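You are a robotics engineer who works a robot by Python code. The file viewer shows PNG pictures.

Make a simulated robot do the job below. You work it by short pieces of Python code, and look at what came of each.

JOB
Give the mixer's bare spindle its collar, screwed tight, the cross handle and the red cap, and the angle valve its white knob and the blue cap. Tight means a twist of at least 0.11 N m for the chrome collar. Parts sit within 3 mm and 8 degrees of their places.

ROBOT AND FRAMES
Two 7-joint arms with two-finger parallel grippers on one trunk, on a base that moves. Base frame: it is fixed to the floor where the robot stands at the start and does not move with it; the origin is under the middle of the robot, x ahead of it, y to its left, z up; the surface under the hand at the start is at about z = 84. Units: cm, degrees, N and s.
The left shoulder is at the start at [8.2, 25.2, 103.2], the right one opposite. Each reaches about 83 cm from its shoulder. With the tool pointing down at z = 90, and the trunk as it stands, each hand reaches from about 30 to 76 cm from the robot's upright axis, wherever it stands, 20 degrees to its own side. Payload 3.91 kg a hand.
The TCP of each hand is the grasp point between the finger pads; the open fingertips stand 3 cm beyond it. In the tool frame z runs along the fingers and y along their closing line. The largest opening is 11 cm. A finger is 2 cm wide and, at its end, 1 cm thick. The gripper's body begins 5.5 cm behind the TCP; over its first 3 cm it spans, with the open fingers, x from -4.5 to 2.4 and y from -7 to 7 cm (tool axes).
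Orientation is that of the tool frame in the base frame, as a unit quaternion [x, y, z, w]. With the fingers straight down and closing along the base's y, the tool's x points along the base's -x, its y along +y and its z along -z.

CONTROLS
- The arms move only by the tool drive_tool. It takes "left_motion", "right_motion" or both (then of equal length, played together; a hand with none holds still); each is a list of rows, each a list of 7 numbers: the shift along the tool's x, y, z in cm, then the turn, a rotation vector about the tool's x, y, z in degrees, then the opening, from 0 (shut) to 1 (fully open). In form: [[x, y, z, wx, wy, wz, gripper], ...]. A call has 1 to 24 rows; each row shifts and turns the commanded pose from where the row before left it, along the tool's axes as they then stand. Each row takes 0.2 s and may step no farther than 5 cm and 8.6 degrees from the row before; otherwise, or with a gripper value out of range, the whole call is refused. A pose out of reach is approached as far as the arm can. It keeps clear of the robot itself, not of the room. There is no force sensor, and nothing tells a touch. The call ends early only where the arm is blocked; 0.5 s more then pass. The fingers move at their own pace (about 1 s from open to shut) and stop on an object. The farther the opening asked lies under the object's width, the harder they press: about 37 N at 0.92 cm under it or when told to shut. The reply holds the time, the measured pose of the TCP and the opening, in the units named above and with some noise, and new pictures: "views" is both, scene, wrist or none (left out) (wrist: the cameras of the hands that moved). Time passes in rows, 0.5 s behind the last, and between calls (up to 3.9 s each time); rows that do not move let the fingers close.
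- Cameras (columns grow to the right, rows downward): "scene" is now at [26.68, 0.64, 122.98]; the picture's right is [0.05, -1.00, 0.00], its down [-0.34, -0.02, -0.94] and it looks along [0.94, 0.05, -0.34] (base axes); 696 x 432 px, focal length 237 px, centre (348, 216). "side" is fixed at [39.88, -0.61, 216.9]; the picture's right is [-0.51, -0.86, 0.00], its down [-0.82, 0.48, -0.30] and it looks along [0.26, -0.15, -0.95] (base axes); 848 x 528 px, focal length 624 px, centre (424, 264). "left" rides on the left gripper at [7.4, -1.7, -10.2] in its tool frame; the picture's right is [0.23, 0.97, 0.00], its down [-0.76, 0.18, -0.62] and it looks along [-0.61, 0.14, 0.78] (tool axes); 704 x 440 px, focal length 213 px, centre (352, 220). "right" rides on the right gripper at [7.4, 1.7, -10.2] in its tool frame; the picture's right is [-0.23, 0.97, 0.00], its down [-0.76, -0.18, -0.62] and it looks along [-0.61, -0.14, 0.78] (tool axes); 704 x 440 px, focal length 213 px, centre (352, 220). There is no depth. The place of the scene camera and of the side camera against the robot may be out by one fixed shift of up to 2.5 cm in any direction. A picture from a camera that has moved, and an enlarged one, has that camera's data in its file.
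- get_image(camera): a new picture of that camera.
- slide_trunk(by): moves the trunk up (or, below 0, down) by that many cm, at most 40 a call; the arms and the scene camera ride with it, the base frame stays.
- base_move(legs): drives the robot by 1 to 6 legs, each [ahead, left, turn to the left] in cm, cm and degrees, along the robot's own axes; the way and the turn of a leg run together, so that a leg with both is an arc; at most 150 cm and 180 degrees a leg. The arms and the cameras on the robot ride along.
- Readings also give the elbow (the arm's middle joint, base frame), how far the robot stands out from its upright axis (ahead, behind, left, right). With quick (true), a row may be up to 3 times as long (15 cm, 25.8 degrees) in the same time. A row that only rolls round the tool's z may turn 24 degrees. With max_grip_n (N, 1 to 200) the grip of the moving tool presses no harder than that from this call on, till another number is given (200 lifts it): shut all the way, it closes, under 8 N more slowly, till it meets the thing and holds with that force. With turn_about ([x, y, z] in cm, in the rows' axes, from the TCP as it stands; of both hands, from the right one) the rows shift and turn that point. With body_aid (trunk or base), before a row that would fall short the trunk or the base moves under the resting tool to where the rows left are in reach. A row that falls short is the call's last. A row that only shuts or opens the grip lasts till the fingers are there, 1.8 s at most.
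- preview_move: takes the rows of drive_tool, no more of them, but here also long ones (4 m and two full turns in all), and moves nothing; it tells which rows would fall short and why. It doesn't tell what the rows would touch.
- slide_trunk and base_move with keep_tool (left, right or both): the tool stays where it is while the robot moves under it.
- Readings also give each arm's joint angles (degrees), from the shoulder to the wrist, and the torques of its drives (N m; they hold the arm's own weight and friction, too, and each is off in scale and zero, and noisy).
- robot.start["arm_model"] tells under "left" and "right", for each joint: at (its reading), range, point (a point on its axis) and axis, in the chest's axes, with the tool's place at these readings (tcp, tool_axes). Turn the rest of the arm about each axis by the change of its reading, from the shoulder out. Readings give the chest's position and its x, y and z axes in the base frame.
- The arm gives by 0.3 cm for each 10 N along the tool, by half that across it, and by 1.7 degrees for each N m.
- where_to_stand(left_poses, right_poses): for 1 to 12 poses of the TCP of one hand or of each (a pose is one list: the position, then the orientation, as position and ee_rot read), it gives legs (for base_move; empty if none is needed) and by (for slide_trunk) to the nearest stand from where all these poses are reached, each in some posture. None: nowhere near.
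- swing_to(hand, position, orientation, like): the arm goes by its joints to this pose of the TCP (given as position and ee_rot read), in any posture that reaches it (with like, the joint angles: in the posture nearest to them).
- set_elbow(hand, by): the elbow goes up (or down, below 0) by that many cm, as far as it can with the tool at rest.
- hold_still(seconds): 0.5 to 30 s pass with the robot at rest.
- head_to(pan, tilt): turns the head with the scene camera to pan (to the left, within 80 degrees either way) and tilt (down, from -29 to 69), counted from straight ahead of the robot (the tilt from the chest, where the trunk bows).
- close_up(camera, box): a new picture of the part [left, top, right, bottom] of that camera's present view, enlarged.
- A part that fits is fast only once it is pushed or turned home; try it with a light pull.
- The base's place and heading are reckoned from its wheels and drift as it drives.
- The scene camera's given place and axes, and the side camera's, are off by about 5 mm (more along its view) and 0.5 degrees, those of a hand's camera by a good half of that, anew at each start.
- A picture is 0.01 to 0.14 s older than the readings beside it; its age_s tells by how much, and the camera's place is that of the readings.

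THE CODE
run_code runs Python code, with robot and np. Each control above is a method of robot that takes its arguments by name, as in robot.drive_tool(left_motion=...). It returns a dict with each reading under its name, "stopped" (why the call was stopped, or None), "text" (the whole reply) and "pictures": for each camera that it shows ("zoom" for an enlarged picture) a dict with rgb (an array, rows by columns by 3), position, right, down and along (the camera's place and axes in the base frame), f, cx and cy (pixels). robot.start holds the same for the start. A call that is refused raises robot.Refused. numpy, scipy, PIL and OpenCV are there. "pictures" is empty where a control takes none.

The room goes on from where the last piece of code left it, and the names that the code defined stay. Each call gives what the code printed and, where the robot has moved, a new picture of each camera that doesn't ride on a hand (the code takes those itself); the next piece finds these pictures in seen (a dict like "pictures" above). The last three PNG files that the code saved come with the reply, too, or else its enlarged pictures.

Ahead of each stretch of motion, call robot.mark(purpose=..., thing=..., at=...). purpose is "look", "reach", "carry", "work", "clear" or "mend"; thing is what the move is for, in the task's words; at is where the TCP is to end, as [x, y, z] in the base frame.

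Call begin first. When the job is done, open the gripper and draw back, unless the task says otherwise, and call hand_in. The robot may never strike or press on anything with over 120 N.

Request:
begin()

```text
The code runs in /workdir/runs/start0.
clock: 0.0
left_position: [42.17, 28.17, 112.27]
left_ee_rot: [0.0, 1.0, 0.0, 0.0]
left_opening: 11.01
left_joint angles: [16.9, 136.4, 43.6, 104.1, 137.0, -93.9, 40.8]
left_joint torques: [7.72, 5.51, 4.47, -4.25, -0.1, -0.06, -0.12]
left_elbow: [17.67, 46.69, 126.87]
right_position: [29.48, -5.42, 106.16]
right_ee_rot: [0.002, 1.0, 0.001, -0.001]
right_opening: 11.0
right_joint angles: [134.8, 13.6, -55.0, 121.8, -58.9, 114.4, -61.5]
right_joint torques: [12.9, 0.86, 5.91, -3.3, 0.03, 0.18, -0.07]
right_elbow: [40.48, -30.4, 111.23]
trunk travel left (down, up): [-29.3, 22.1]
robot x, y, heading: [-0.4, 0.08, -0.2]
stands out: [47.7, 31.7, 54.8, 38.0]
chest position: [6.48, 0.02, 104.34]
chest axes: [[0.8293, 0.0, -0.5588], [0.0, 1.0, 0.0], [0.5588, 0.0, 0.8293]]
head pan, tilt: [3.1, 20.1]
at 0 s; pictures: scene, side
```

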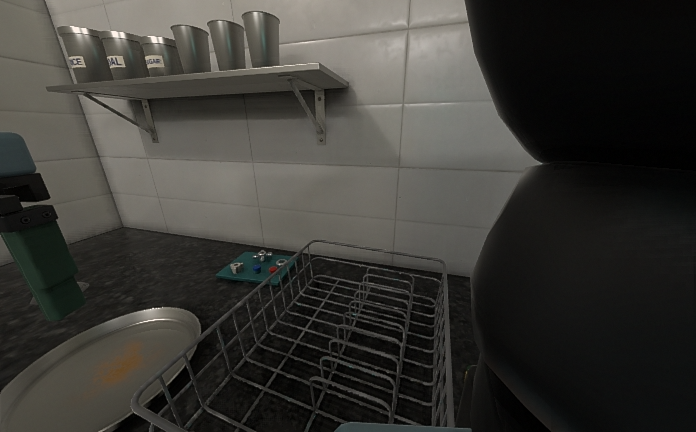

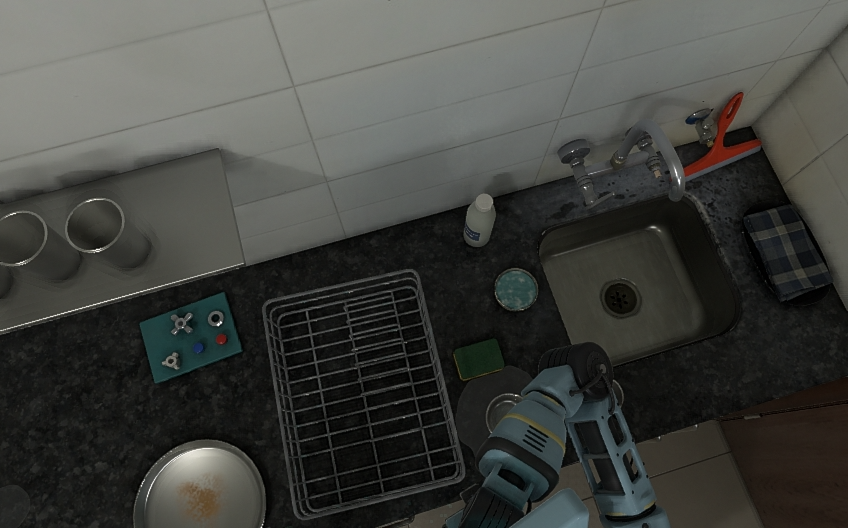

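```python
import numpy as np, json
from PIL import Image
print(robot.start.keys())
print(robot.start['text'])
print(json.dumps(robot.start['arm_model'],default=str))
r=robot.close_up(camera='side',box=[125,280,265,390]); print(r['text']); Image.fromarray(r['pictures']['zoom']['rgb']).save('a.png'); z_mat=r['pictures']['zoom']
r=robot.close_up(camera='side',box=[540,90,760,230]); Image.fromarray(r['pictures']['zoom']['rgb']).save('b.png'); z_tap=r['pictures']['zoom']
r=robot.close_up(camera='scene',box=[205,235,305,297]); Image.fromarray(r['pictures']['zoom']['rgb']).save('c.png'); z_mat2=r['pictures']['zoom']
for z in (z_mat,z_tap,z_mat2): print({k:(v if k!='rgb' else v.shape) for k,v in z.items()})
```

```text
dict_keys(['stopped', 'text', 'clock', 'left_position', 'left_ee_rot', 'left_opening', 'left_joint angles', 'left_joint torques', 'left_elbow', 'right_position', 'right_ee_rot', 'right_opening', 'right_joint angles', 'right_joint torques', 'right_elbow', 'trunk travel left (down, up)', 'robot x, y, heading', 'stands out', 'chest position', 'chest axes', 'head pan, tilt', 'pictures', 'arm_model'])
clock: 0.0
left_position: [42.17, 28.17, 112.27]
left_ee_rot: [0.0, 1.0, 0.0, 0.0]
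left_opening: 11.01
left_joint angles: [16.9, 136.4, 43.6, 104.1, 137.0, -93.9, 40.8]
left_joint torques: [7.72, 5.51, 4.47, -4.25, -0.1, -0.06, -0.12]
left_elbow: [17.67, 46.69, 126.87]
right_position: [29.48, -5.42, 106.16]
right_ee_rot: [0.002, 1.0, 0.001, -0.001]
right_opening: 11.0
right_joint angles: [134.8, 13.6, -55.0, 121.8, -58.9, 114.4, -61.5]
right_joint torques: [12.9, 0.86, 5.91, -3.3, 0.03, 0.18, -0.07]
right_elbow: [40.48, -30.4, 111.23]
trunk travel left (down, up): [-29.3, 22.1]
robot x, y, heading: [-0.4, 0.08, -0.2]
stands out: [47.7, 31.7, 54.8, 38.0]
chest position: [6.48, 0.02, 104.34]
chest axes: [[0.8293, 0.0, -0.5588], [0.0, 1.0, 0.0], [0.5588, 0.0, 0.8293]]
head pan, tilt: [3.1, 20.1]
{"left": {"at": [16.94, 136.35, 43.6, 104.07, 137.03, -93.87, 40.8], "range": [[-66.0, 170.0], [-23.0, 147.0], [-147.0, 147.0], [2.0, 144.0], [-164.0, 164.0], [-115.0, 115.0], [-172.0, 172.0]], "point": [[2.0, 18.2, 0.0], [2.0, 25.2, 0.0], [-0.1, 32.09, 6.91], [-3.35, 46.67, 25.04], [2.23, 41.91, 32.24], [14.53, 28.29, 42.22], [17.6, 28.29, 37.66]], "axis": [[0.0, -1.0, 0.0], [0.9566, 0.0, 0.2913], [0.2108, -0.6902, -0.6922], [0.8053, 0.5241, -0.2773], [-0.5888, 0.6518, -0.4779], [-0.5417, -0.7571, -0.3653], [-0.5589, -0.0002, 0.8292]], "slides": [false, false, false, false, false, false, false], "tcp": [25.14, 28.3, 26.46], "tool_axes": [[-0.8292, -0.0001, -0.5589], [-0.0003, 1.0, 0.0001], [0.5589, 0.0002, -0.8292]]}, "right": {"at": [134.78, 13.58, -55.01, 121.78, -58.9, 114.37, -61.52], "range": [[-66.0, 170.0], [-23.0, 147.0], [-147.0, 147.0], [2.0, 144.0], [-164.0, 164.0], [-115.0, 115.0], [-172.0, 172.0]], "point": [[2.0, -18.2, 0.0], [2.0, -25.2, 0.0], [8.89, -27.54, 6.84], [24.16, -30.62, 24.41], [19.69, -22.1, 28.01], [7.36, -5.37, 30.11], [10.43, -5.36,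 25.55]], "axis": [[0.0, -1.0, 0.0], [0.7043, 0.0, -0.7099], [0.69, -0.2348, 0.6846], [-0.6726, -0.5574, 0.4868], [-0.5906, 0.8007, 0.1007], [-0.7292, -0.4761, -0.4915], [0.5585, 0.001, -0.8295]], "slides": [false, false, false, false, false, false, false], "tcp": [17.97, -5.35, 14.35], "tool_axes": [[-0.8295, 0.0009, -0.5585], [0.0002, 1.0, 0.0013], [0.5585, 0.001, -0.8295]]}}
4.80 times; it has an f, cx and cy of its own
{'position': array([ 39.88,  -0.61, 216.9 ]), 'right': array([-0.5082, -0.8613,  0.    ]), 'down': array([-0.8203,  0.484 , -0.3048]), 'along': array([ 0.2625, -0.1549, -0.9524]), 'f': 2996.8, 'cx': 1523.2, 'cy': -76.8, 'age_s': 0.081, 'rgb': (528, 848, 3)}
{'position': array([ 39.88,  -0.61, 216.9 ]), 'right': array([-0.5082, -0.8613,  0.    ]), 'down': array([-0.8203,  0.484 , -0.3048]), 'along': array([ 0.2625, -0.1549, -0.9524]), 'f': 2354.6, 'cx': -428.3, 'cy': 656.2, 'age_s': 0.081, 'rgb': (528, 848, 3)}
{'position': array([ 26.68,   0.64, 122.98]), 'right': array([ 0.0532, -0.9986,  0.    ]), 'down': array([-0.3424, -0.0183, -0.9394]), 'along': array([ 0.938 ,  0.05  , -0.3429]), 'f': 1648.3, 'cx': 995.3, 'cy': -132.0, 'age_s': 0.072, 'rgb': (432, 696, 3)}
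at 0 s; pictures: a.png, b.png, c.png
```

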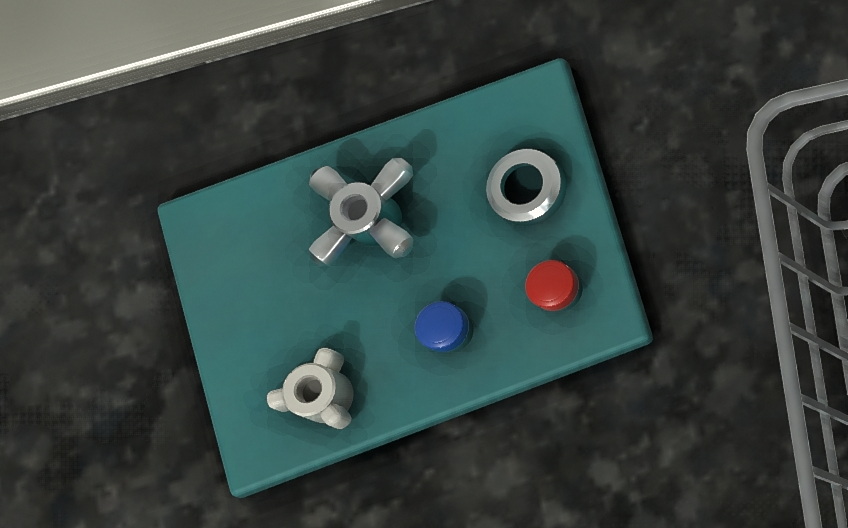

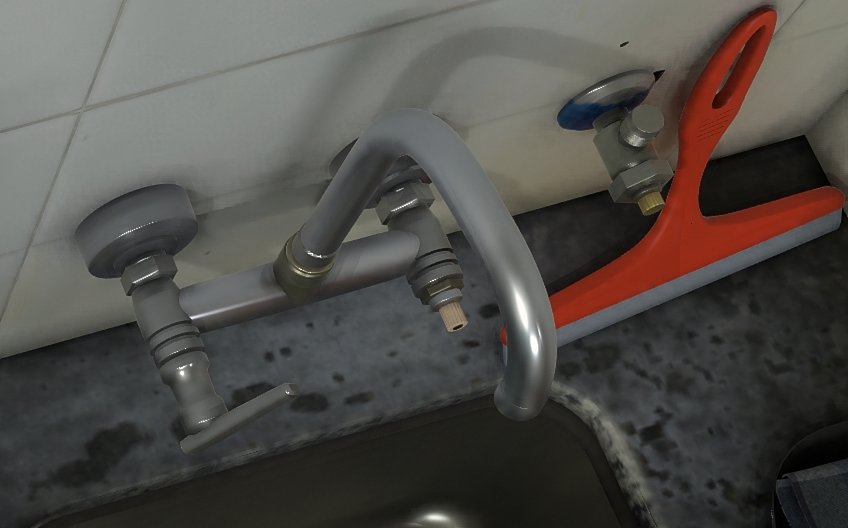

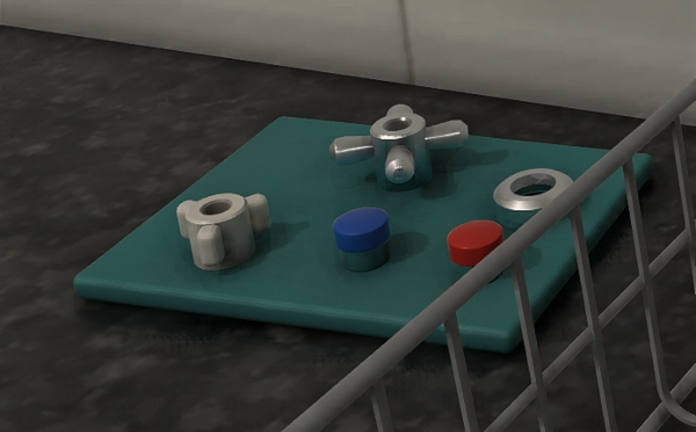

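```python
from scipy.spatial.transform import Rotation as Rot
import cv2
np.set_printoptions(precision=2,suppress=True,linewidth=150)
def ray(p,u,v):
    d=np.array(p['along'])+np.array(p['right'])*(u-p['cx'])/p['f']+np.array(p['down'])*(v-p['cy'])/p['f']
    return np.array(p['position'],float), d/np.linalg.norm(d)
def onz(p,u,v,z):
    o,d=ray(p,u,v); return o+d*(z-o[2])/d[2]
def proj(p,X):
    d=np.array(X,float)-np.array(p['position']); w=d@np.array(p['along'])
    return np.array([p['cx']+p['f']*(d@np.array(p['right']))/w, p['cy']+p['f']*(d@np.array(p['down']))/w])
def tri(*obs):
    A=np.zeros((3,3));b=np.zeros(3)
    rs=[ray(*o) for o in obs]
    for o,d in rs:
        M=np.eye(3)-np.outer(d,d);A+=M;b+=M@o
    X=np.linalg.solve(A,b)
    return X,[round(float(np.linalg.norm(np.cross(X-o,d))),2) for o,d in rs]
def zoom(cam,box,fn=None):
    r=robot.close_up(camera=cam,box=[int(round(b)) for b in box]); z=r['pictures']['zoom']
    if fn: Image.fromarray(z['rgb']).save(fn)
    return z
side0=robot.start['pictures']['side']; scene0=robot.start['pictures']['scene']
for n,a,b in [('cross',(355,207),(397,123)),('collar',(523,182),(532,182)),('red',(551,284),(475,236)),('blue',(441,325),(361,222)),('knob',(309,388),(216,206)),('matA',(160,208),(282,118)),('matB',(564,60),(655,157)),('matC',(651,340),(513,343)),('matD',(235,494),(77,283))]:
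    print(n,tri((z_mat,*a),(z_mat2,*b)))
# wall bottom
for uv in [(245,264),(345,238),(540,186),(752,127),(848,300),(720,418),(410,518)]:
    print(uv,onz(side0,*uv,84))
zA=zoom('side',[625,130,685,190],'a.png')
zB=zoom('side',[675,95,735,155],'b.png')
zC=zoom('scene',[222,242,292,285],'c.png')
```

```text
cross (array([90.21, 29.96, 87.27]), [0.67, 0.67])
collar (array([88.1 , 23.38, 85.72]), [0.65, 0.65])
red (array([83.1 , 24.11, 86.18]), [0.6, 0.6])
blue (array([83.82, 29.06, 86.24]), [0.64, 0.64])
knob (array([83.97, 35.06, 86.74]), [0.71, 0.71])
matA (array([95.78, 38.24, 84.25]), [0.68, 0.68])
matB (array([93.  , 19.48, 84.2 ]), [0.49, 0.49])
matC (array([79.35, 21.66, 83.84]), [0.48, 0.48])
matD (array([82.19, 40.41, 84.08]), [0.7, 0.7])
(245, 264) [96.84 12.24 84.  ]
(345, 238) [90.93 -9.95 84.  ]
(540, 186) [ 79.21 -55.18  84.  ]
(752, 127) [  66.22 -107.71   84.  ]
(848, 300) [ 22.07 -98.16  84.  ]
(720, 418) [ 16.5  -58.02  84.  ]
(410, 518) [32.49  6.96 84.  ]
at 0 s; pictures: a.png, b.png, c.png
```

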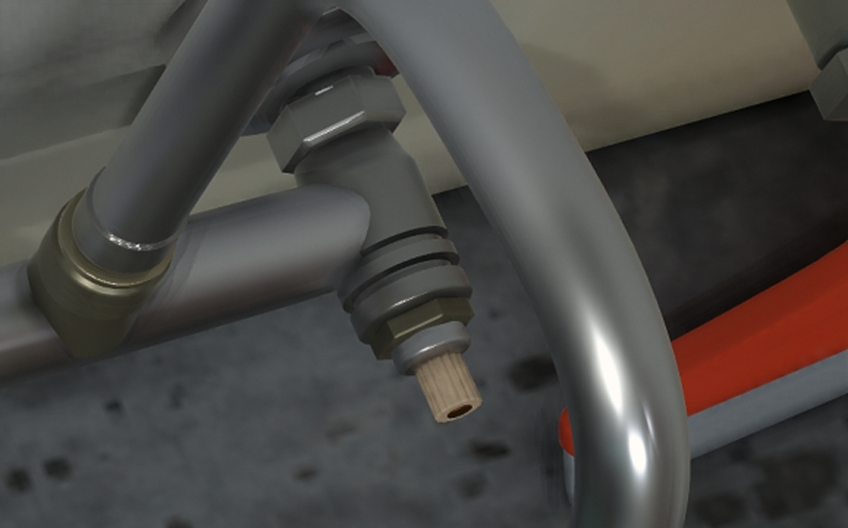

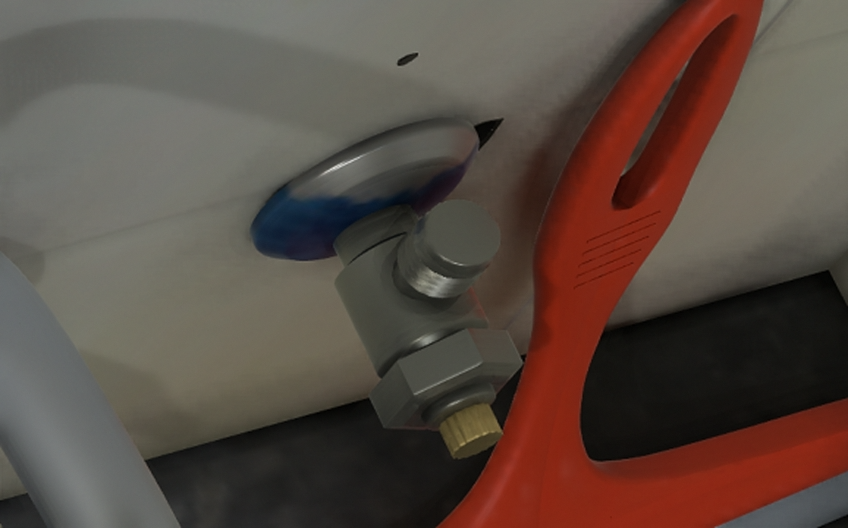

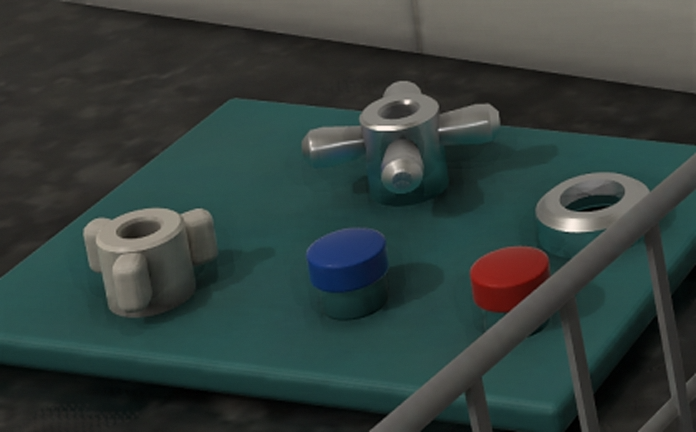

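```python
def img(cam,fn=None):
    r=robot.get_image(camera=cam); p=r['pictures'][cam]
    if fn: Image.fromarray(p['rgb']).save(fn)
    return p
L0=img('left','a.png'); R0=img('right','b.png')
zD=zoom('side',[380,300,760,528],'c.png')
a=onz(side0,245,264,84);b=onz(side0,752,127,84)
W=(a-b)/np.linalg.norm(a-b); U=np.array([W[1],-W[0],0]); Z=np.array([0,0,1.])
print(U,W,np.degrees(np.arctan2(U[1],U[0])),U@a)
def uw(X): X=np.array(X); return np.array([U@X,W@X,X[2]])
def onu(p,x,y,u):
    o,d=ray(p,x,y); return o+d*(u-U@o)/(U@d)
print('left escutcheon',uw(onu(z_tap,133,218,U@a)))
print('valve escutcheon',uw(onu(zB,365,188,U@a)))
for z in (100,103,106,109,112): print(z,'spindle tip',uw(onz(zA,459,410,z)),'valve tip',uw(onz(zB,478,445,z)))
print('shelf corner front', uw(tri((side0,244,264),(scene0,319,65))[0]),tri((side0,244,264),(scene0,319,65))[1])
print('shelf corner back', uw(tri((side0,219,149),(scene0,349,84))[0]),tri((side0,219,149),(scene0,349,84))[1])
print('rack corner', uw(tri((side0,266,302),(scene0,313,241))[0]),tri((side0,266,302),(scene0,313,241))[1])
print('rack corner2', uw(tri((side0,416,271),(scene0,443,262))[0]),tri((side0,416,271),(scene0,443,262))[1])
```

```text
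[ 0.97 -0.25  0.  ] [0.25 0.97 0.  ] -14.321281500418756 90.80676381726457
left escutcheon [ 90.81 -38.45  99.33]
valve escutcheon [ 90.81 -67.49  98.33]
100 spindle tip [ 79.34 -52.9  100.  ] valve tip [ 82.92 -66.16 100.  ]
103 spindle tip [ 78.3 -51.3 103. ] valve tip [ 81.78 -64.22 103.  ]
106 spindle tip [ 77.26 -49.7  106.  ] valve tip [ 80.65 -62.29 106.  ]
109 spindle tip [ 76.22 -48.11 109.  ] valve tip [ 79.52 -60.35 109.  ]
112 spindle tip [ 75.18 -46.51 112.  ] valve tip [ 78.39 -58.42 112.  ]
shelf corner front [ 71.17  26.41 133.82] [0.45, 0.45]
shelf corner back [ 89.97  26.56 133.71] [0.49, 0.49]
rack corner [76.85 31.87 95.53] [0.93, 0.93]
rack corner2 [75.06  0.65 95.75] [0.23, 0.23]
at 0 s; pictures: a.png, b.png, c.png
```

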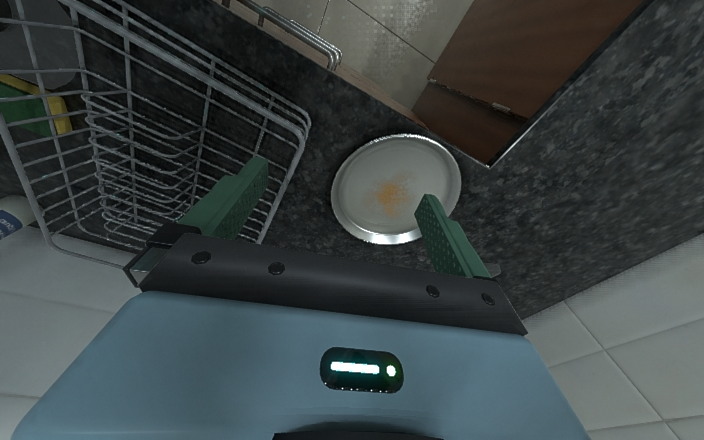

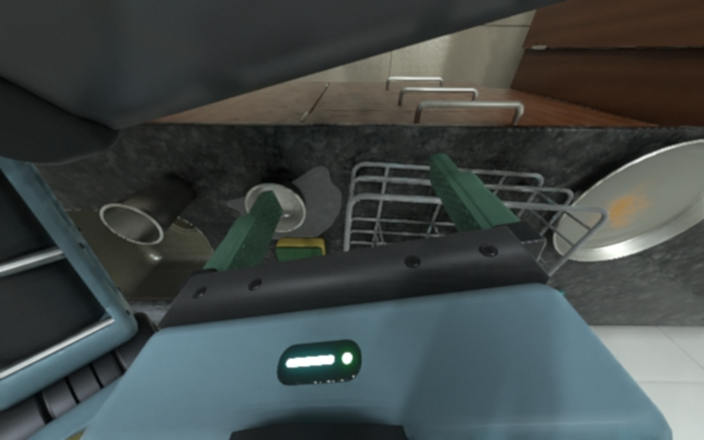

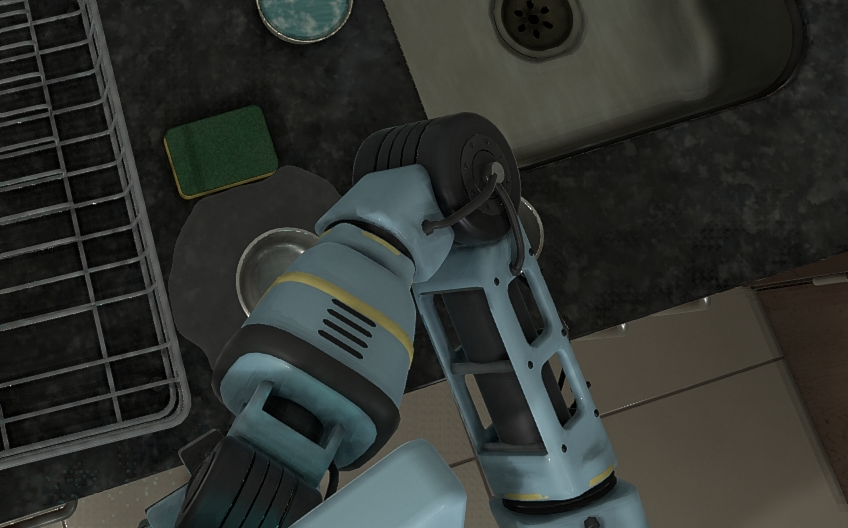

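```python
for uv in [(490,166),(560,98),(650,6),(413,118),(300,52),(225,5)]:
    print('L',uv,uw(onz(L0,*uv,84)))
for uv in [(135,125),(400,125),(680,127)]:
    print('R',uv,uw(onz(R0,*uv,84)))
print('floor pts',[uw(onz(R0,*uv,0)) for uv in [(510,88),(530,20),(330,82)]],[uw(onz(L0,*uv,0)) for uv in [(428,78),(470,5),(412,110)]])
print('cup',[uw(onz(R0,131,223,z)) for z in (94,96,98)], 'cupbase',uw(onz(R0,180,195,84)))
print('handle', tri((R0,520,105),(L0,337,50)), uw(tri((R0,520,105),(L0,337,50))[0]))
print('side wall', uw(onz(side0,752,127,84)), uw(onz(side0,848,300,84)))
print('left wall', uw(onz(scene0,123,227,84)))
zE=zoom('right',[340,40,600,200],'a.png')
zF=zoom('left',[380,0,660,180],'b.png')
zG=zoom('side',[600,330,848,528],'c.png')
```

```text
L (490, 166) [30.43 66.05 84.  ]
L (560, 98) [17.25 66.5  84.  ]
L (650, 6) [ 5.61 66.36 84.  ]
L (413, 118) [30.39 47.6  84.  ]
L (300, 52) [30.81 27.99 84.  ]
L (225, 5) [30.72 17.92 84.  ]
R (135, 125) [ 31.48 -29.14  84.  ]
R (400, 125) [30.69  8.95 84.  ]
R (680, 127) [30.13 49.43 84.  ]
floor pts [array([34.75, 76.02,  0.  ]), array([11.54, 72.79,  0.  ]), array([34.11, -8.05,  0.  ])] [array([19.7, 71.7,  0. ]), array([-7.7 , 70.52,  0.  ]), array([34.47, 73.48,  0.  ])]
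cup [array([ 41.47, -27.86,  94.  ]), array([ 39.77, -25.22,  96.  ]), array([ 38.08, -22.57,  98.  ])] cupbase [ 43.23 -28.34  84.  ]
handle (array([35.95, 23.83, 74.07]), [0.51, 0.51]) [28.94 31.98 74.07]
side wall [ 90.81 -87.99  84.  ] [ 45.67 -89.65  84.  ]
left wall [ 85.96 126.47  84.  ]
at 0 s; pictures: a.png, b.png, c.png
```

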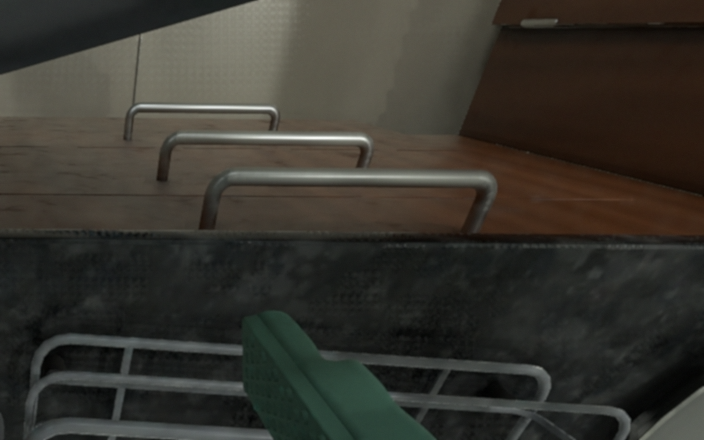

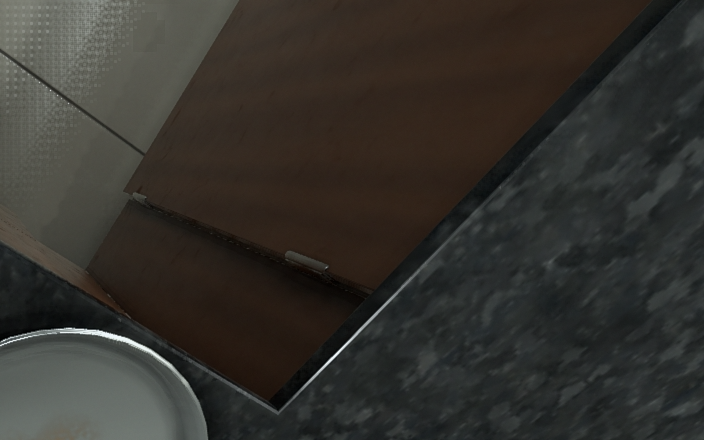

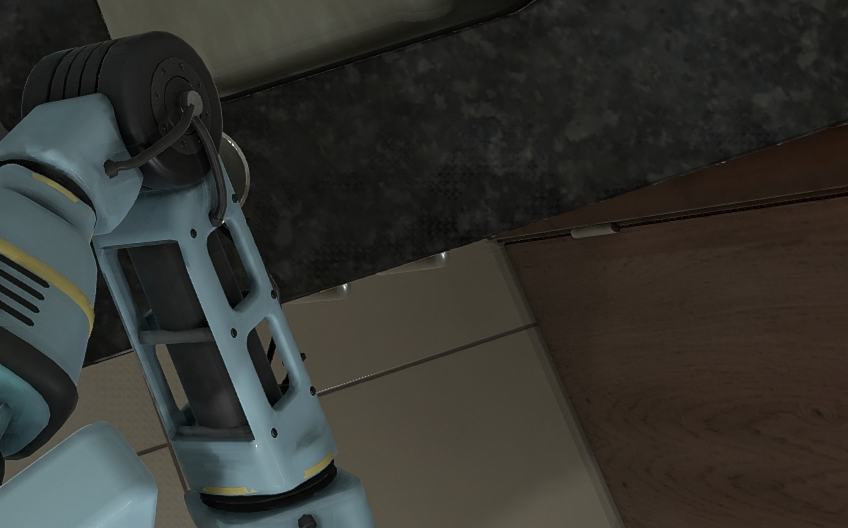

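```python
def P(u,w,z): return U*u+W*w+Z*z
def Rdown(yaw):  # fingers down; yaw (deg, base) 0: tool x = -X
    return Rot.from_euler('z',yaw,degrees=True).as_matrix()@np.diag([-1.,1,-1])
def Rwall(roll): # fingers into the wall; roll 0: tool x down, y left
    R=np.array([-Z,W,U]).T
    return R@Rot.from_euler('z',roll,degrees=True).as_matrix()
def pose(p,R): return [float(x) for x in list(p)+list(Rot.from_matrix(R).as_quat())]
print(np.linalg.det(Rwall(0)))
col=P(79.6,44.4,87.5); crs=P(80,51.3,88.5); kn=P(72.7,54.7,88)
sp=P(78,-53,99.3); vl=P(81,-67,98.3)
for name,kw in [('L col',dict(left_poses=[pose(col,Rdown(0)),pose(col+[0,0,6],Rdown(0))])),
                ('R col',dict(right_poses=[pose(col,Rdown(0)),pose(col+[0,0,6],Rdown(0))])),
                ('R col L crs',dict(right_poses=[pose(col,Rdown(0))],left_poses=[pose(crs,Rdown(0))])),
                ('L sp',dict(left_poses=[pose(sp,Rwall(0))])),
                ('R sp',dict(right_poses=[pose(sp,Rwall(0))])),
                ('L vl',dict(left_poses=[pose(vl,Rwall(0))])),
                ('R vl',dict(right_poses=[pose(vl,Rwall(0))])),
                ('LR sp',dict(left_poses=[pose(sp,Rwall(0))],right_poses=[pose(sp,Rwall(0))])),
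                ]:
    try:
        r=robot.where_to_stand(**kw); print(name,r['text'])
    except Exception as e: print(name,'ERR',e)
```

```text
1.0
L col legs: [[7.5, 22.5, 0.0], [0.0, 0.0, -60.0]]
by: 0.0
R col legs: [[7.5, 22.5, 0.0], [0.0, 0.0, 60.0]]
by: 0.0
R col L crs legs: None
by: None
L sp legs: [[-7.5, -30.0, 0.0], [0.0, 0.0, -60.0]]
by: 0.0
R sp legs: [[0.0, -7.5, 0.0]]
by: 0.0
L vl legs: [[-7.5, -30.0, 0.0], [0.0, 0.0, -90.0]]
by: 0.0
R vl legs: [[-7.5, -30.0, 0.0]]
by: 0.0
LR sp legs: [[-7.5, -37.5, 0.0], [0.0, 0.0, -30.0]]
by: -10.0
at 0 s; pictures: scene, side
```

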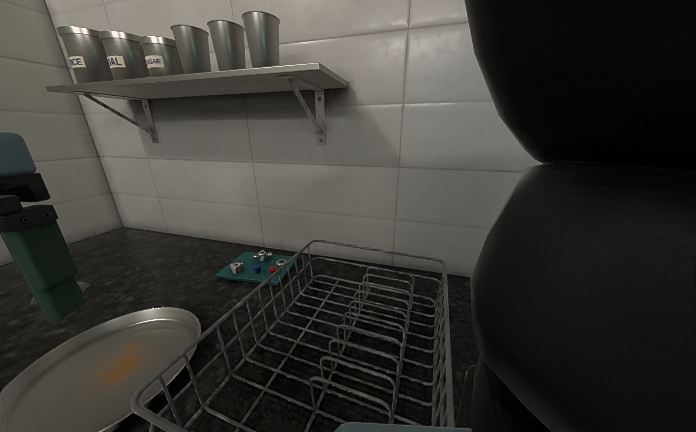

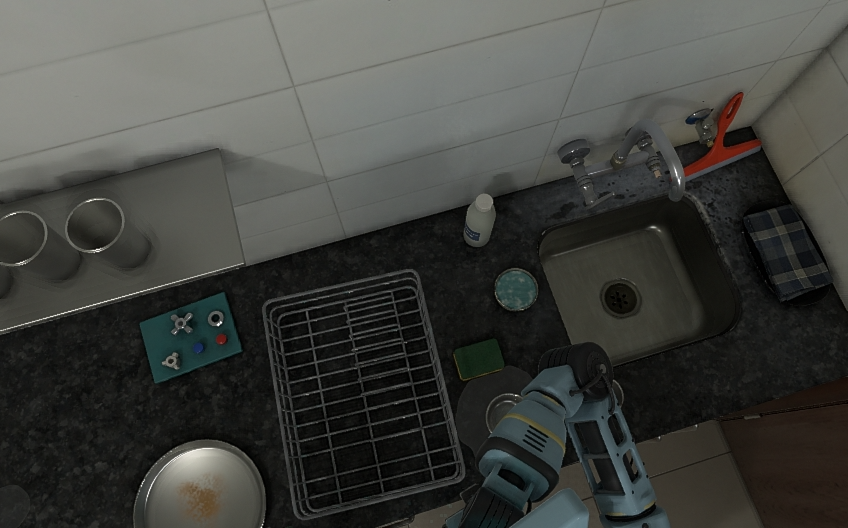

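```python
def cur(r,h):
    return np.array(r[h+'_position'],float), Rot.from_quat(r[h+'_ee_rot']).as_matrix()
def row(p0,R0,p1,R1,g):
    return [float(x) for x in list(R0.T@(np.array(p1)-p0))+list(Rot.from_matrix(R0.T@R1).as_rotvec(degrees=True))]+[float(g)]
last=robot.start
p0,Rr=cur(last,'left')
for x in (68,72,76,80,84,88,92):
    r=robot.preview_move(left_motion=[row(p0,Rr,[x,25,87.5],Rdown(0),1)])
    print(x,r['text'])
```

```text
68 left hand would fall short: row 1 (row 1: joint 2 at its end (1 is at the shoulder); short by 5.5 cm and 0.0 degrees; another posture of the arm reaches the last pose; with body_aid the robot looks for a place from which the rows are in reach)
72 left hand would fall short: row 1 (row 1: joint 2 at its end (1 is at the shoulder); short by 10.5 cm and 0.0 degrees; another posture of the arm reaches the last pose; with body_aid the robot looks for a place from which the rows are in reach)
76 left hand would fall short: row 1 (row 1: joint 2 at its end (1 is at the shoulder); short by 15.2 cm and 0.0 degrees; no clear posture reaches the last pose from here; it does with the base 10.0 cm ahead and 0.0 to the left; it does with the tool turned by [0.0, -30.0, 0.0] degrees about the base axes; with body_aid the robot looks for a place from which the rows are in reach)
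80 left hand would fall short: row 1 (row 1: joint 2 at its end (1 is at the shoulder); short by 20.0 cm and 0.0 degrees; no clear posture reaches the last pose from here; it does with the base 20.0 cm ahead and 0.0 to the left; with body_aid the robot looks for a place from which the rows are in reach)
84 left hand would fall short: row 1 (row 1: joint 2 at its end (1 is at the shoulder); short by 24.4 cm and 0.0 degrees; no clear posture reaches the last pose from here; it does with the base 20.0 cm ahead and 0.0 to the left; with body_aid the robot looks for a place from which the rows are in reach)
88 left hand would fall short: row 1 (row 1: joint 2 at its end (1 is at the shoulder); short by 28.8 cm and 0.0 degrees; no clear posture reaches the last pose from here; it does with the base 20.0 cm ahead and 0.0 to the left and the trunk moved by -15.0; with body_aid the robot looks for a place from which the rows are in reach)
92 left hand would fall short: row 1 (row 1: joint 2 at its end (1 is at the shoulder); short by 33.1 cm and 0.0 degrees; no clear posture reaches the last pose from here; it does with the base 30.0 cm ahead and 0.0 to the left; with body_aid the robot looks for a place from which the rows are in reach)
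at 0 s; pictures: scene, side
```

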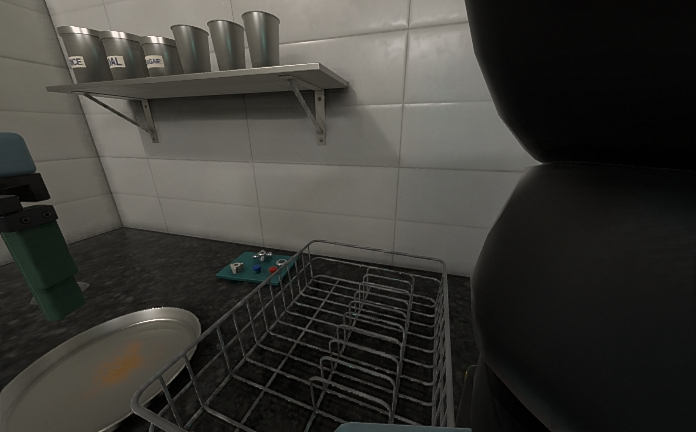

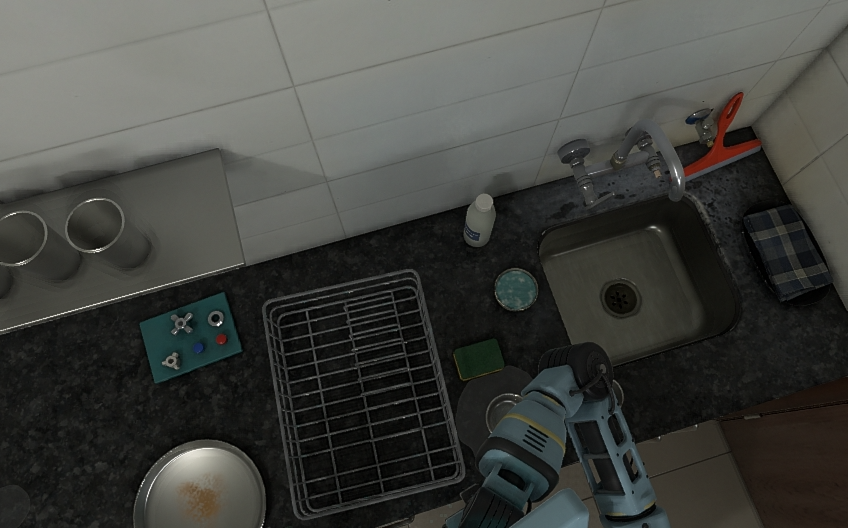

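```python
from scipy.optimize import least_squares
AM=robot.start['arm_model']
def fk(h,q,full=False):
    m=AM[h]; R=np.eye(3); t=np.zeros(3); pts=[]; axs=[]
    for i in range(7):
        a=np.array(m['axis'][i]); a=a/np.linalg.norm(a); p=np.array(m['point'][i])
        pts.append(R@p+t); axs.append(R@a)
        Ri=Rot.from_rotvec(a*np.radians(q[i]-m['at'][i])).as_matrix()
        t=R@(p-Ri@p)+t; R=R@Ri
    p=R@np.array(m['tcp'])+t; Rt=R@np.array(m['tool_axes']).T
    return (p,Rt,np.array(pts),np.array(axs)) if full else (p,Rt)
C0=np.array(robot.start['chest position']); CR0=np.array(robot.start['chest axes']).T
b0=robot.start['robot x, y, heading']
print(CR0@fk('left',AM['left']['at'])[0]+C0, CR0@fk('left',AM['left']['at'])[1])
HW=np.degrees(np.arctan2(U[1],U[0]))
def chest(u,w,th,dz=0):
    Rz=Rot.from_euler('z',th+HW,degrees=True).as_matrix()
    return P(u,w,0)+Rz@np.array([6.88,0,104.34+dz]), Rz@CR0
def ik(h,ch,p,R,q0,elz=None):
    lo,hi=np.array(AM[h]['range']).T
    def f(q):
        pp,RR,pts,_=fk(h,q,True)
        e=list(ch[1]@pp+ch[0]-p)+list(20*Rot.from_matrix(R.T@ch[1]@RR).as_rotvec())
        e+=list(0.0005*(q-q0))
        if elz is not None: e.append(0.05*((ch[1]@pts[3]+ch[0])[2]-elz))
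        return e
    s=least_squares(f,np.clip(q0,lo+1,hi-1),bounds=(lo,hi),x_scale=50)
    pts=fk(h,s.x,True)[2]
    return s.x,float(np.linalg.norm(s.fun[:6])),uw(ch[1]@pts[3]+ch[0])
for th in (-25,-35,-45):
  for w in (15,25):
    ch=chest(0,w,th)
    for nm,p in (('col',col),('crs',crs),('kn',kn)):
        q,e,el=ik('left',ch,p,Rdown(HW),np.array([140,50,0,40,0,80,0.]),elz=115)
        print(th,w,nm,q.round(),round(e,2),el)
  for w in (-22,-30):
    ch=chest(0,w,th)
    for nm,p in (('sp',sp),('vl',vl)):
        q,e,el=ik('left',ch,p,Rwall(0),np.array([140,50,0,40,0,40,0.]),elz=115)
        print(th,w,nm,q.round(),round(e,2),el)
```

```text
[ 42.11  28.32 112.24] [[-1. -0.  0.]
 [-0.  1.  0.]
 [-0.  0. -1.]]
-25 15 col [147.  25. 147.  41.  22.  73. 163.] 0.02 [ 50.37  36.53 112.62]
-25 15 crs [141.  35. 147.  23.  23.  83. 160.] 0.1 [ 50.5   41.81 108.5 ]
-25 15 kn [150.  22. 120.  61.  47.  71. 136.] 0.0 [ 49.64  35.78 114.95]
-25 25 col [148.  14. 147.  46.  26.  71. 170.] 0.01 [ 49.87  40.27 113.71]
-25 25 crs [148.  22. 147.  40.  23.  74. 165.] 0.01 [ 50.32  44.8  113.04]
-25 25 kn [147.   6. 117.  72.  57.  72. 138.] 0.0 [ 48.8   36.87 114.96]
-25 -22 sp [117. -23. -49.   8. -44. -53.  91.] 0.37 [ 39.01 -29.02 101.75]
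-25 -22 vl [119. -23. -77.  11. -16. -43.  92.] 11.17 [ 38.43 -29.43 101.2 ]
-25 -30 sp [ 90. -23.  -2.  58. -75. -47.  53.] 0.09 [ 37.32 -34.05  88.52]
-25 -30 vl [115. -23. -33.  10. -59. -44.  88.] 5.8 [ 39.53 -36.55 101.07]
-35 15 col [153.  30. 129.  54.  34.  70. 151.] 0.0 [ 52.75  31.71 114.89]
-35 15 crs [159.  47. 147.  40.   6.  73. 159.] 0.01 [ 51.7   40.51 113.51]
-35 15 kn [152.  31. 109.  67.  53.  72. 128.] 0.0 [ 52.68  32.6  114.97]
-35 25 col [149.  16. 126.  60.  45.  70. 155.] 0.0 [ 51.93  33.64 114.93]
-35 25 crs [151.  25. 126.  55.  40.  72. 152.] 0.0 [ 52.7   38.96 114.91]
-35 25 kn [148.  15. 108.  79.  61.  72. 129.] 0.0 [ 51.85  33.38 114.98]
-35 -22 sp [ 95. -23.  11.  52. -90. -46.  59.] 0.1 [ 37.54 -32.74  90.72]
-35 -22 vl [115. -19.  -1.  10. -89. -43.  87.] 7.24 [ 40.89 -33.35 101.13]
-35 -30 sp [ 84. -23.  13.  76. -75. -41.  37.] 0.08 [ 35.28 -39.03  85.57]
-35 -30 vl [115. -16.  -7.  10. -84. -49.  89.] 1.97 [ 42.03 -40.5  101.14]
-45 15 col [155.  38. 114.  59.  44.  70. 141.] 0.0 [ 55.14  27.58 114.95]
-45 15 crs [170.  54. 125.  45.  14.  71. 151.] 0.0 [ 53.43  37.31 114.66]
-45 15 kn [157.  43.  99.  68.  54.  72. 122.] 0.0 [ 54.88  30.79 114.98]
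-45 25 col [150.  24. 113.  68.  53.  71. 144.] 0.0 [ 54.18  29.08 114.96]
-45 25 crs [153.  33. 112.  61.  49.  72. 142.] 0.0 [ 55.07  34.69 114.96]
-45 25 kn [150.  27. 101.  82.  63.  72. 122.] 0.0 [ 54.6   31.01 114.98]
-45 -22 sp [  90.  -23.   26.   71.   90.   38. -136.] 0.09 [ 34.8  -37.82  87.9 ]
-45 -22 vl [115. -12.  26.  10.  64.  47. -91.] 3.43 [ 42.99 -37.53 101.03]
-45 -30 sp [  83.  -23.   28.   90.  111.   35. -159.] 0.08 [ 33.38 -44.3   84.63]
-45 -30 vl [ 109.  -23.   57.   39.   38.   35. -100.] 0.16 [ 38.22 -47.69  96.76]
at 0 s; pictures: none, as the robot has not moved
```

```python
qR0=np.array(AM['right']['at'])
for th,w in ((55,30),(60,26),(65,26),(70,24),(74,23.7)):
    ch=chest(0,w,th)
    for nm,p in (('col',col),('crs',crs),('kn',kn)):
        q,e,el=ik('right',ch,p,Rdown(HW+30),np.array([140,50,-110,50,-40,80,-60.]),elz=113)
        print(th,w,nm,q.round(),round(e,2),el)
for th,w in ((10,-20),(20,-15),(30,-12),(30,-20),(40,-15),(40,-22)):
    ch=chest(0,w,th)
    for nm,p in (('sp',sp),('vl',vl)):
        q,e,el=ik('right',ch,p,Rwall(0),np.array([140,60,-110,60,-40,40,-60.]),elz=110)
        print(th,w,nm,q.round(),round(e,2),el)
```

```text
55 30 col [ 157.   53. -147.   60.  -58.   76. -162.] 0.0 [ 57.6   23.63 112.57]
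55 30 crs [ 148.   40. -147.   43.  -47.   78. -166.] 0.0 [ 56.55  31.66 111.66]
55 30 kn [ 152.   45. -137.   65.  -61.   76. -147.] 0.0 [ 56.86  28.9  112.98]
60 26 col [ 158.   56. -147.   59.  -60.   77. -160.] 0.0 [ 58.25  22.82 112.06]
60 26 crs [ 148.   43. -147.   41.  -48.   79. -165.] 0.01 [ 56.83  31.23 111.14]
60 26 kn [ 153.   46. -140.   63.  -59.   76. -146.] 0.0 [ 57.03  28.79 112.97]
65 26 col [ 165.   67. -147.   64.  -68.   80. -157.] 0.0 [ 58.99  21.82 110.69]
65 26 crs [ 154.   53. -147.   49.  -55.   79. -161.] 0.0 [ 58.02  30.03 111.66]
65 26 kn [ 159.   55. -144.   69.  -63.   76. -144.] 0.0 [ 57.98  28.24 112.98]
70 24 col [ 170.   74. -147.   65.  -75.   84. -156.] 0.01 [ 59.43  21.2  109.05]
70 24 crs [ 157.   60. -147.   51.  -60.   80. -160.] 0.0 [ 58.49  29.47 111.14]
70 24 kn [ 164.   61. -147.   70.  -65.   77. -143.] 0.0 [ 58.39  27.91 112.45]
74 23.7 col [ 170.   84. -136.   67.  -86.   91. -155.] 0.03 [ 59.66  20.91 105.54]
74 23.7 crs [ 163.   67. -147.   54.  -67.   83. -158.] 0.0 [ 59.    28.86 110.29]
74 23.7 kn [ 169.   69. -147.   73.  -72.   81. -141.] 0.0 [ 59.03  27.3  110.79]
10 -20 sp [  69.   30.    2.   96. -164.   42. -169.] 0.4 [ 34.24 -56.7   81.37]
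10 -20 vl [  87.   66.  -44.   74. -164.   13. -124.] 0.12 [ 31.42 -70.01  95.66]
20 -15 sp [ 170.   92. -136.   99. -164.   27. -105.] 2.96 [ 30.28 -66.26 102.59]
20 -15 vl [ 169.   87. -147.   69.  -91.  -11. -172.] 0.87 [ 31.92 -65.46 103.84]
30 -12 sp [ 168.  115. -122.  100. -164.   22. -123.] 0.15 [ 29.48 -60.24  94.03]
30 -12 vl [  62.  106.  -64.   68.  -86.  -27. -157.] 0.0 [ 34.6  -58.85 109.92]
30 -20 sp [ 170.  110. -126.  108. -164.   33. -119.] 1.91 [ 31.77 -67.86  95.54]
30 -20 vl [ 162.  109. -121.   84. -164.    9. -118.] 0.1 [ 31.21 -68.38  96.89]
40 -15 sp [ 152.  127. -106.  105. -164.   22. -122.] 0.15 [ 29.46 -60.28  94.21]
40 -15 vl [  91.  117.  -92.   73.  -88.  -27. -159.] 0.0 [ 34.48 -59.36 109.97]
40 -22 sp [ 170.  127. -116.  113. -164.   35. -131.] 0.46 [ 32.19 -64.79  89.53]
40 -22 vl [ 144.  122. -104.   88. -164.    7. -117.] 0.09 [ 31.17 -67.6   97.32]
at 0 s; pictures: none, as the robot has not moved
```

```python
def sols(h,ch,p,R,step=15):
    lo,hi=np.array(AM[h]['range']).T
    m=AM[h]; S=np.array(m['point'][1]); E0=np.array(m['point'][3]); W0=np.array(m['point'][5])
    l1=np.linalg.norm(E0-S); l2=np.linalg.norm(W0-E0); l3=np.linalg.norm(np.array(m['tcp'])-W0)
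    Sw=ch[1]@S+ch[0]; Ww=p-R[:,2]*l3; d=np.linalg.norm(Ww-Sw)
    if d>l1+l2: return []
    n=(Ww-Sw)/d; a=(l1*l1-l2*l2+d*d)/(2*d); rr=np.sqrt(l1*l1-a*a)
    up=Z-n*n[2]; up/=np.linalg.norm(up); rt=np.cross(n,up)
    out=[]
    for sw in range(-30,136,step):
        s=np.radians(sw)*(1 if h=='right' else -1)
        E=Sw+n*a+rr*(np.cos(s)*up+np.sin(s)*rt)
        for seed in ([130,50,-90,70],[70,110,-30,70]):
            def f(x):
                pts=fk(h,list(x)+[0,0,0],True)[2]
                return list(ch[1]@pts[3]+ch[0]-E)+list(ch[1]@pts[5]+ch[0]-Ww)
            s4=least_squares(f,seed,bounds=(lo[:4],hi[:4]),x_scale=50)
            if np.linalg.norm(s4.fun)>0.3: continue
            if any(o[0]==sw and np.allclose(o[1][:4],s4.x,atol=3) for o in out): continue
            def g(x): return Rot.from_matrix(R.T@ch[1]@fk(h,list(s4.x)+list(x))[1]).as_rotvec()
            s3=least_squares(g,[0,40,0],x_scale=50); x=s3.x
            x=(x+180)%360-180
            if x[1]<0: x=np.array([x[0]+180,-x[1],x[2]+180]); x=(x+180)%360-180
            out.append((sw,np.r_[s4.x,x],uw(E)))
    return out
for th,w,nm,p,R in ((60,26,'col',col,Rdown(HW+30)),(60,26,'crs',crs,Rdown(HW+30)),(20,-8,'sp',sp,Rwall(0)),(20,-18,'vl',vl,Rwall(0)),(40,-5,'sp',sp,Rwall(0)),(5,-10,'sp',sp,Rwall(0))):
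    print(th,w,nm)
    for s in sols('right',chest(0,w,th),p,R): print('  ',s[0],s[1].round(),s[2].round())
```

```text
60 26 col
   15 [ -16.  143.   -9.   59.  -17.   63. -178.] [ 55.  30. 118.]
   30 [ -16.  136.    4.   59.  -33.   67. -170.] [ 56.  27. 116.]
   45 [ -18.  129.   19.   59.  -48.   72. -164.] [ 57.  24. 114.]
   60 [ 156.   58. -144.   59.  -62.   78. -159.] [ 58.  23. 112.]
   60 [ -24.  123.   36.   59.  -62.   78. -159.] [ 58.  23. 112.]
   75 [ 146.   62. -121.   59.  -75.   85. -156.] [ 59.  21. 108.]
   75 [ -34.  118.   59.   59.  -75.   85. -156.] [ 59.  21. 108.]
   90 [ 131.   65.  -94.   59.  -88.   93. -155.] [ 59.  21. 105.]
   105 [ 114.   63.  -67.   59. -101.  100. -156.] [ 59.  22. 102.]
   120 [ 102.   59.  -43.   59. -115.  108. -158.] [59. 23. 98.]
   135 [  95.   53.  -24.   59. -129.  114. -163.] [58. 25. 96.]
60 26 crs
   15 [ -29.  147.    2.   41.  -17.   74. -175.] [ 55.  35. 113.]
   30 [ -29.  142.   15.   41.  -31.   76. -170.] [ 56.  33. 113.]
   45 [ 148.   43. -147.   41.  -48.   80. -165.] [ 57.  31. 111.]
   45 [ -32.  138.   31.   41.  -46.   79. -165.] [ 57.  31. 111.]
   60 [ 143.   46. -132.   41.  -60.   83. -162.] [ 57.  30. 110.]
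   60 [ -36.  134.   48.   41.  -60.   83. -162.] [ 57.  30. 110.]
   75 [ 137.   49. -113.   41.  -75.   88. -160.] [ 58.  30. 108.]
   90 [ 130.   50.  -93.   41.  -89.   94. -159.] [ 58.  29. 105.]
   105 [ 122.   49.  -73.   41. -103.   99. -160.] [ 58.  30. 103.]
   120 [ 115.   47.  -54.   41. -117.  104. -162.] [ 58.  31. 101.]
   135 [ 110.   44.  -36.   41. -132.  109. -165.] [ 57.  32. 100.]
20 -8 sp
   0 [ -5. 144. -37.  92. 144.  58.  21.] [ 41. -43. 122.]
   15 [  3. 135. -31.  92. 140.  51.  10.] [ 38. -47. 121.]
   30 [ 11. 126. -26.  92. 138.  44.  -1.] [ 35. -51. 119.]
   45 [ 19. 116. -22.  92. 138.  37. -14.] [ 33. -55. 116.]
   60 [ 29. 107. -20.  92. 141.  29. -30.] [ 31. -58. 111.]
   75 [ 50.  97. -30.  92. 150.  23. -51.] [ 30. -59. 106.]
   90 [ 168.   95. -137.   92.  167.   18.  -80.] [ 29. -60. 101.]
   105 [  21.   76.   21.   92. -169.   18. -116.] [ 29. -59.  96.]
   120 [  33.   66.   21.   92. -150.   22. -146.] [ 30. -57.  91.]
   135 [  41.   57.   24.   92. -141.   29. -168.] [ 31. -54.  86.]
20 -18 vl
   -15 [-18. 145. -42.  78. 145.  60.  36.] [ 44. -51. 118.]
   0 [-11. 138. -34.  78. 139.  54.  27.] [ 42. -55. 118.]
   15 [ -4. 130. -27.  78. 133.  47.  18.] [ 40. -58. 118.]
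   30 [  2. 122. -20.  78. 129.  40.   9.] [ 37. -62. 116.]
   45 [  7. 113. -12.  78. 126.  32.  -1.] [ 35. -65. 113.]
   60 [ 11. 104.  -4.  78. 125.  24. -13.] [ 33. -67. 109.]
   75 [  8.  95.  11.  78. 130.  16. -31.] [ 32. -68. 105.]
   90 [ 46.  86. -15.  78. 152.  10. -65.] [ 31. -69. 101.]
   105 [  40.   77.    3.   78. -157.    9. -128.] [ 31. -68.  96.]
   120 [  43.   68.   11.   78. -131.   15. -166.] [ 32. -66.  92.]
   135 [  49.   59.   19.   78. -125.   23.  175.] [ 33. -64.  88.]
40 -5 sp
   -30 [ -5. 132. -78.  89. 145.  78.  46.] [ 50. -31. 119.]
   -15 [ 10. 130. -78.  89. 137.  71.  37.] [ 47. -34. 121.]
   0 [ 25. 128. -79.  89. 129.  63.  29.] [ 43. -38. 121.]
   15 [ 42. 127. -81.  89. 123.  54.  22.] [ 40. -42. 121.]
   30 [ 59. 125. -84.  89. 117.  45.  14.] [ 36. -45. 119.]
   45 [ 77. 124. -87.  89. 113.  35.   7.] [ 33. -48. 115.]
   60 [ 94. 124. -91.  89. 109.  25.  -1.] [ 31. -50. 111.]
   75 [112. 125. -95.  89. 109.  14. -11.] [ 29. -51. 106.]
   90 [130. 126. -98.  89. 132.   4. -45.] [ 28. -52. 101.]
   105 [ 146.  127. -100.   89. -115.    8. -168.] [ 28. -51.  96.]
   120 [ 162.  129. -101.   89. -108.   18.  174.] [ 30. -49.  91.]
5 -10 sp
   30 [-16. 140.   7.  83. 148.  41.  -7.] [ 34. -54. 117.]
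   45 [-19. 131.  20.  83. 148.  35. -21.] [ 32. -57. 114.]
   60 [ 153.   58. -142.   83.  151.   30.  -37.] [ 31. -60. 111.]
   60 [-27. 122.  38.  83. 151.  30. -37.] [ 31. -60. 111.]
   75 [ 138.   64. -117.   83.  158.   26.  -57.] [ 30. -61. 106.]
   90 [116.  66. -85.  83. 169.  23. -82.] [ 30. -62. 101.]
   105 [  95.   62.  -55.   83. -176.   22. -109.] [ 29. -61.  96.]
   120 [  82.   55.  -33.   83. -163.   24. -135.] [ 30. -59.  92.]
   135 [  76.   47.  -16.   83. -154.   28. -157.] [ 31. -56.  88.]
at 0 s; pictures: none, as the robot has not moved
```

```python
robot.mark(purpose='look',thing='room on the left for the turn',at=[29.5,-5.4,106.2])
last=robot.head_to(pan=78,tilt=22)
print(last['text'])
sL=last['pictures']['scene']
for X in [(-31,65,127),(-38,65,127),(-3,77,110),(-20,66,84),(-40,66,84)]:
    print(X,proj(sL,P(*X)))
```

```text
clock: 1.1
left_position: [42.17, 28.17, 112.27]
left_ee_rot: [0.0, 1.0, 0.0, 0.0]
left_opening: 11.01
left_joint angles: [16.9, 136.4, 43.6, 104.1, 137.0, -93.9, 40.8]
left_joint torques: [7.75, 5.61, 4.61, -4.02, -0.11, -0.05, -0.17]
left_elbow: [17.67, 46.69, 126.87]
right_position: [29.47, -5.42, 106.16]
right_ee_rot: [0.001, 1.0, 0.001, -0.001]
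right_opening: 11.0
right_joint angles: [134.8, 13.6, -55.0, 121.8, -58.9, 114.4, -61.5]
right_joint torques: [12.6, 0.72, 6.01, -3.34, 0.07, 0.19, -0.05]
right_elbow: [40.48, -30.4, 111.23]
trunk travel left (down, up): [-29.3, 22.1]
robot x, y, heading: [-0.4, 0.08, -0.2]
stands out: [47.7, 31.7, 54.8, 38.0]
chest position: [6.48, 0.02, 104.34]
chest axes: [[0.8293, 0.0, -0.5588], [0.0, 1.0, 0.0], [0.5588, 0.0, 0.8293]]
head pan, tilt: [9.9, 20.3]
cut short: leg 1
(-31, 65, 127) [984.05 165.47]
(-38, 65, 127) [891.32 158.89]
(-3, 77, 110) [-2258.92   614.06]
(-20, 66, 84) [ 5890.03 -3114.97]
(-40, 66, 84) [1278.5  -359.69]
at 1 s; pictures: scene, side
```

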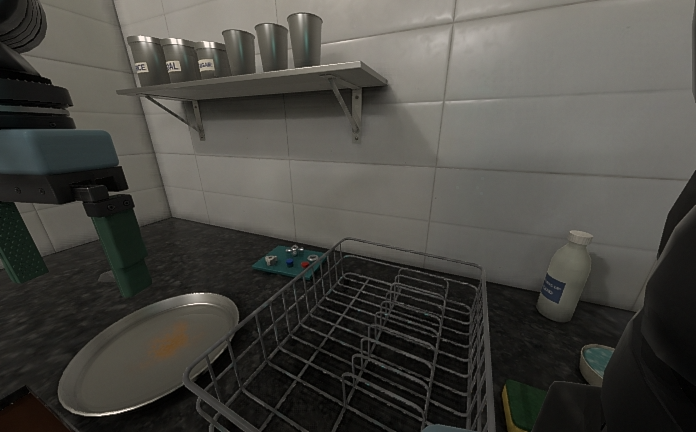

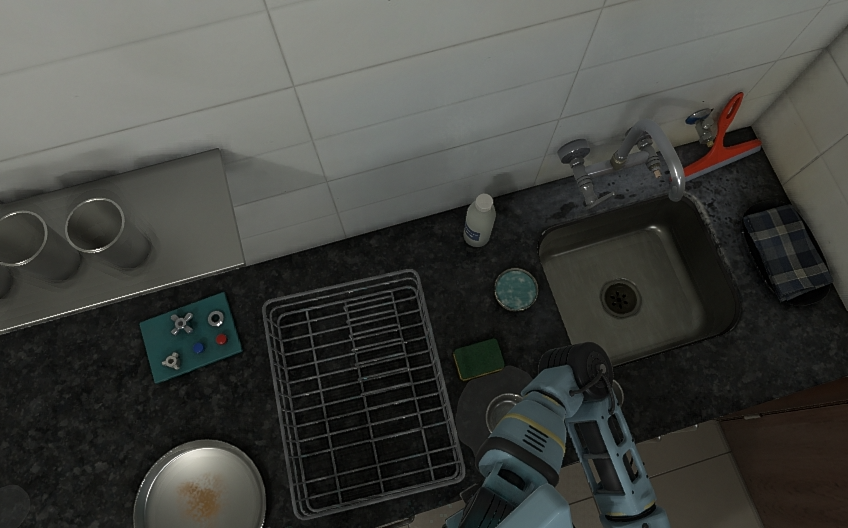

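```python
print(last['stopped'],{k:v for k,v in sL.items() if k!='rgb'})
z=zoom('side',[410,400,640,528],'a.png')
R1=img('right','b.png')
```

```text
None {'position': array([ 26.51,   2.06, 122.93]), 'right': array([ 0.17, -0.99,  0.  ]), 'down': array([-0.34, -0.06, -0.94]), 'along': array([ 0.92,  0.16, -0.35]), 'f': 236.8, 'cx': 348.0, 'cy': 216.0, 'age_s': 0.091}
at 1 s; pictures: a.png, b.png
```

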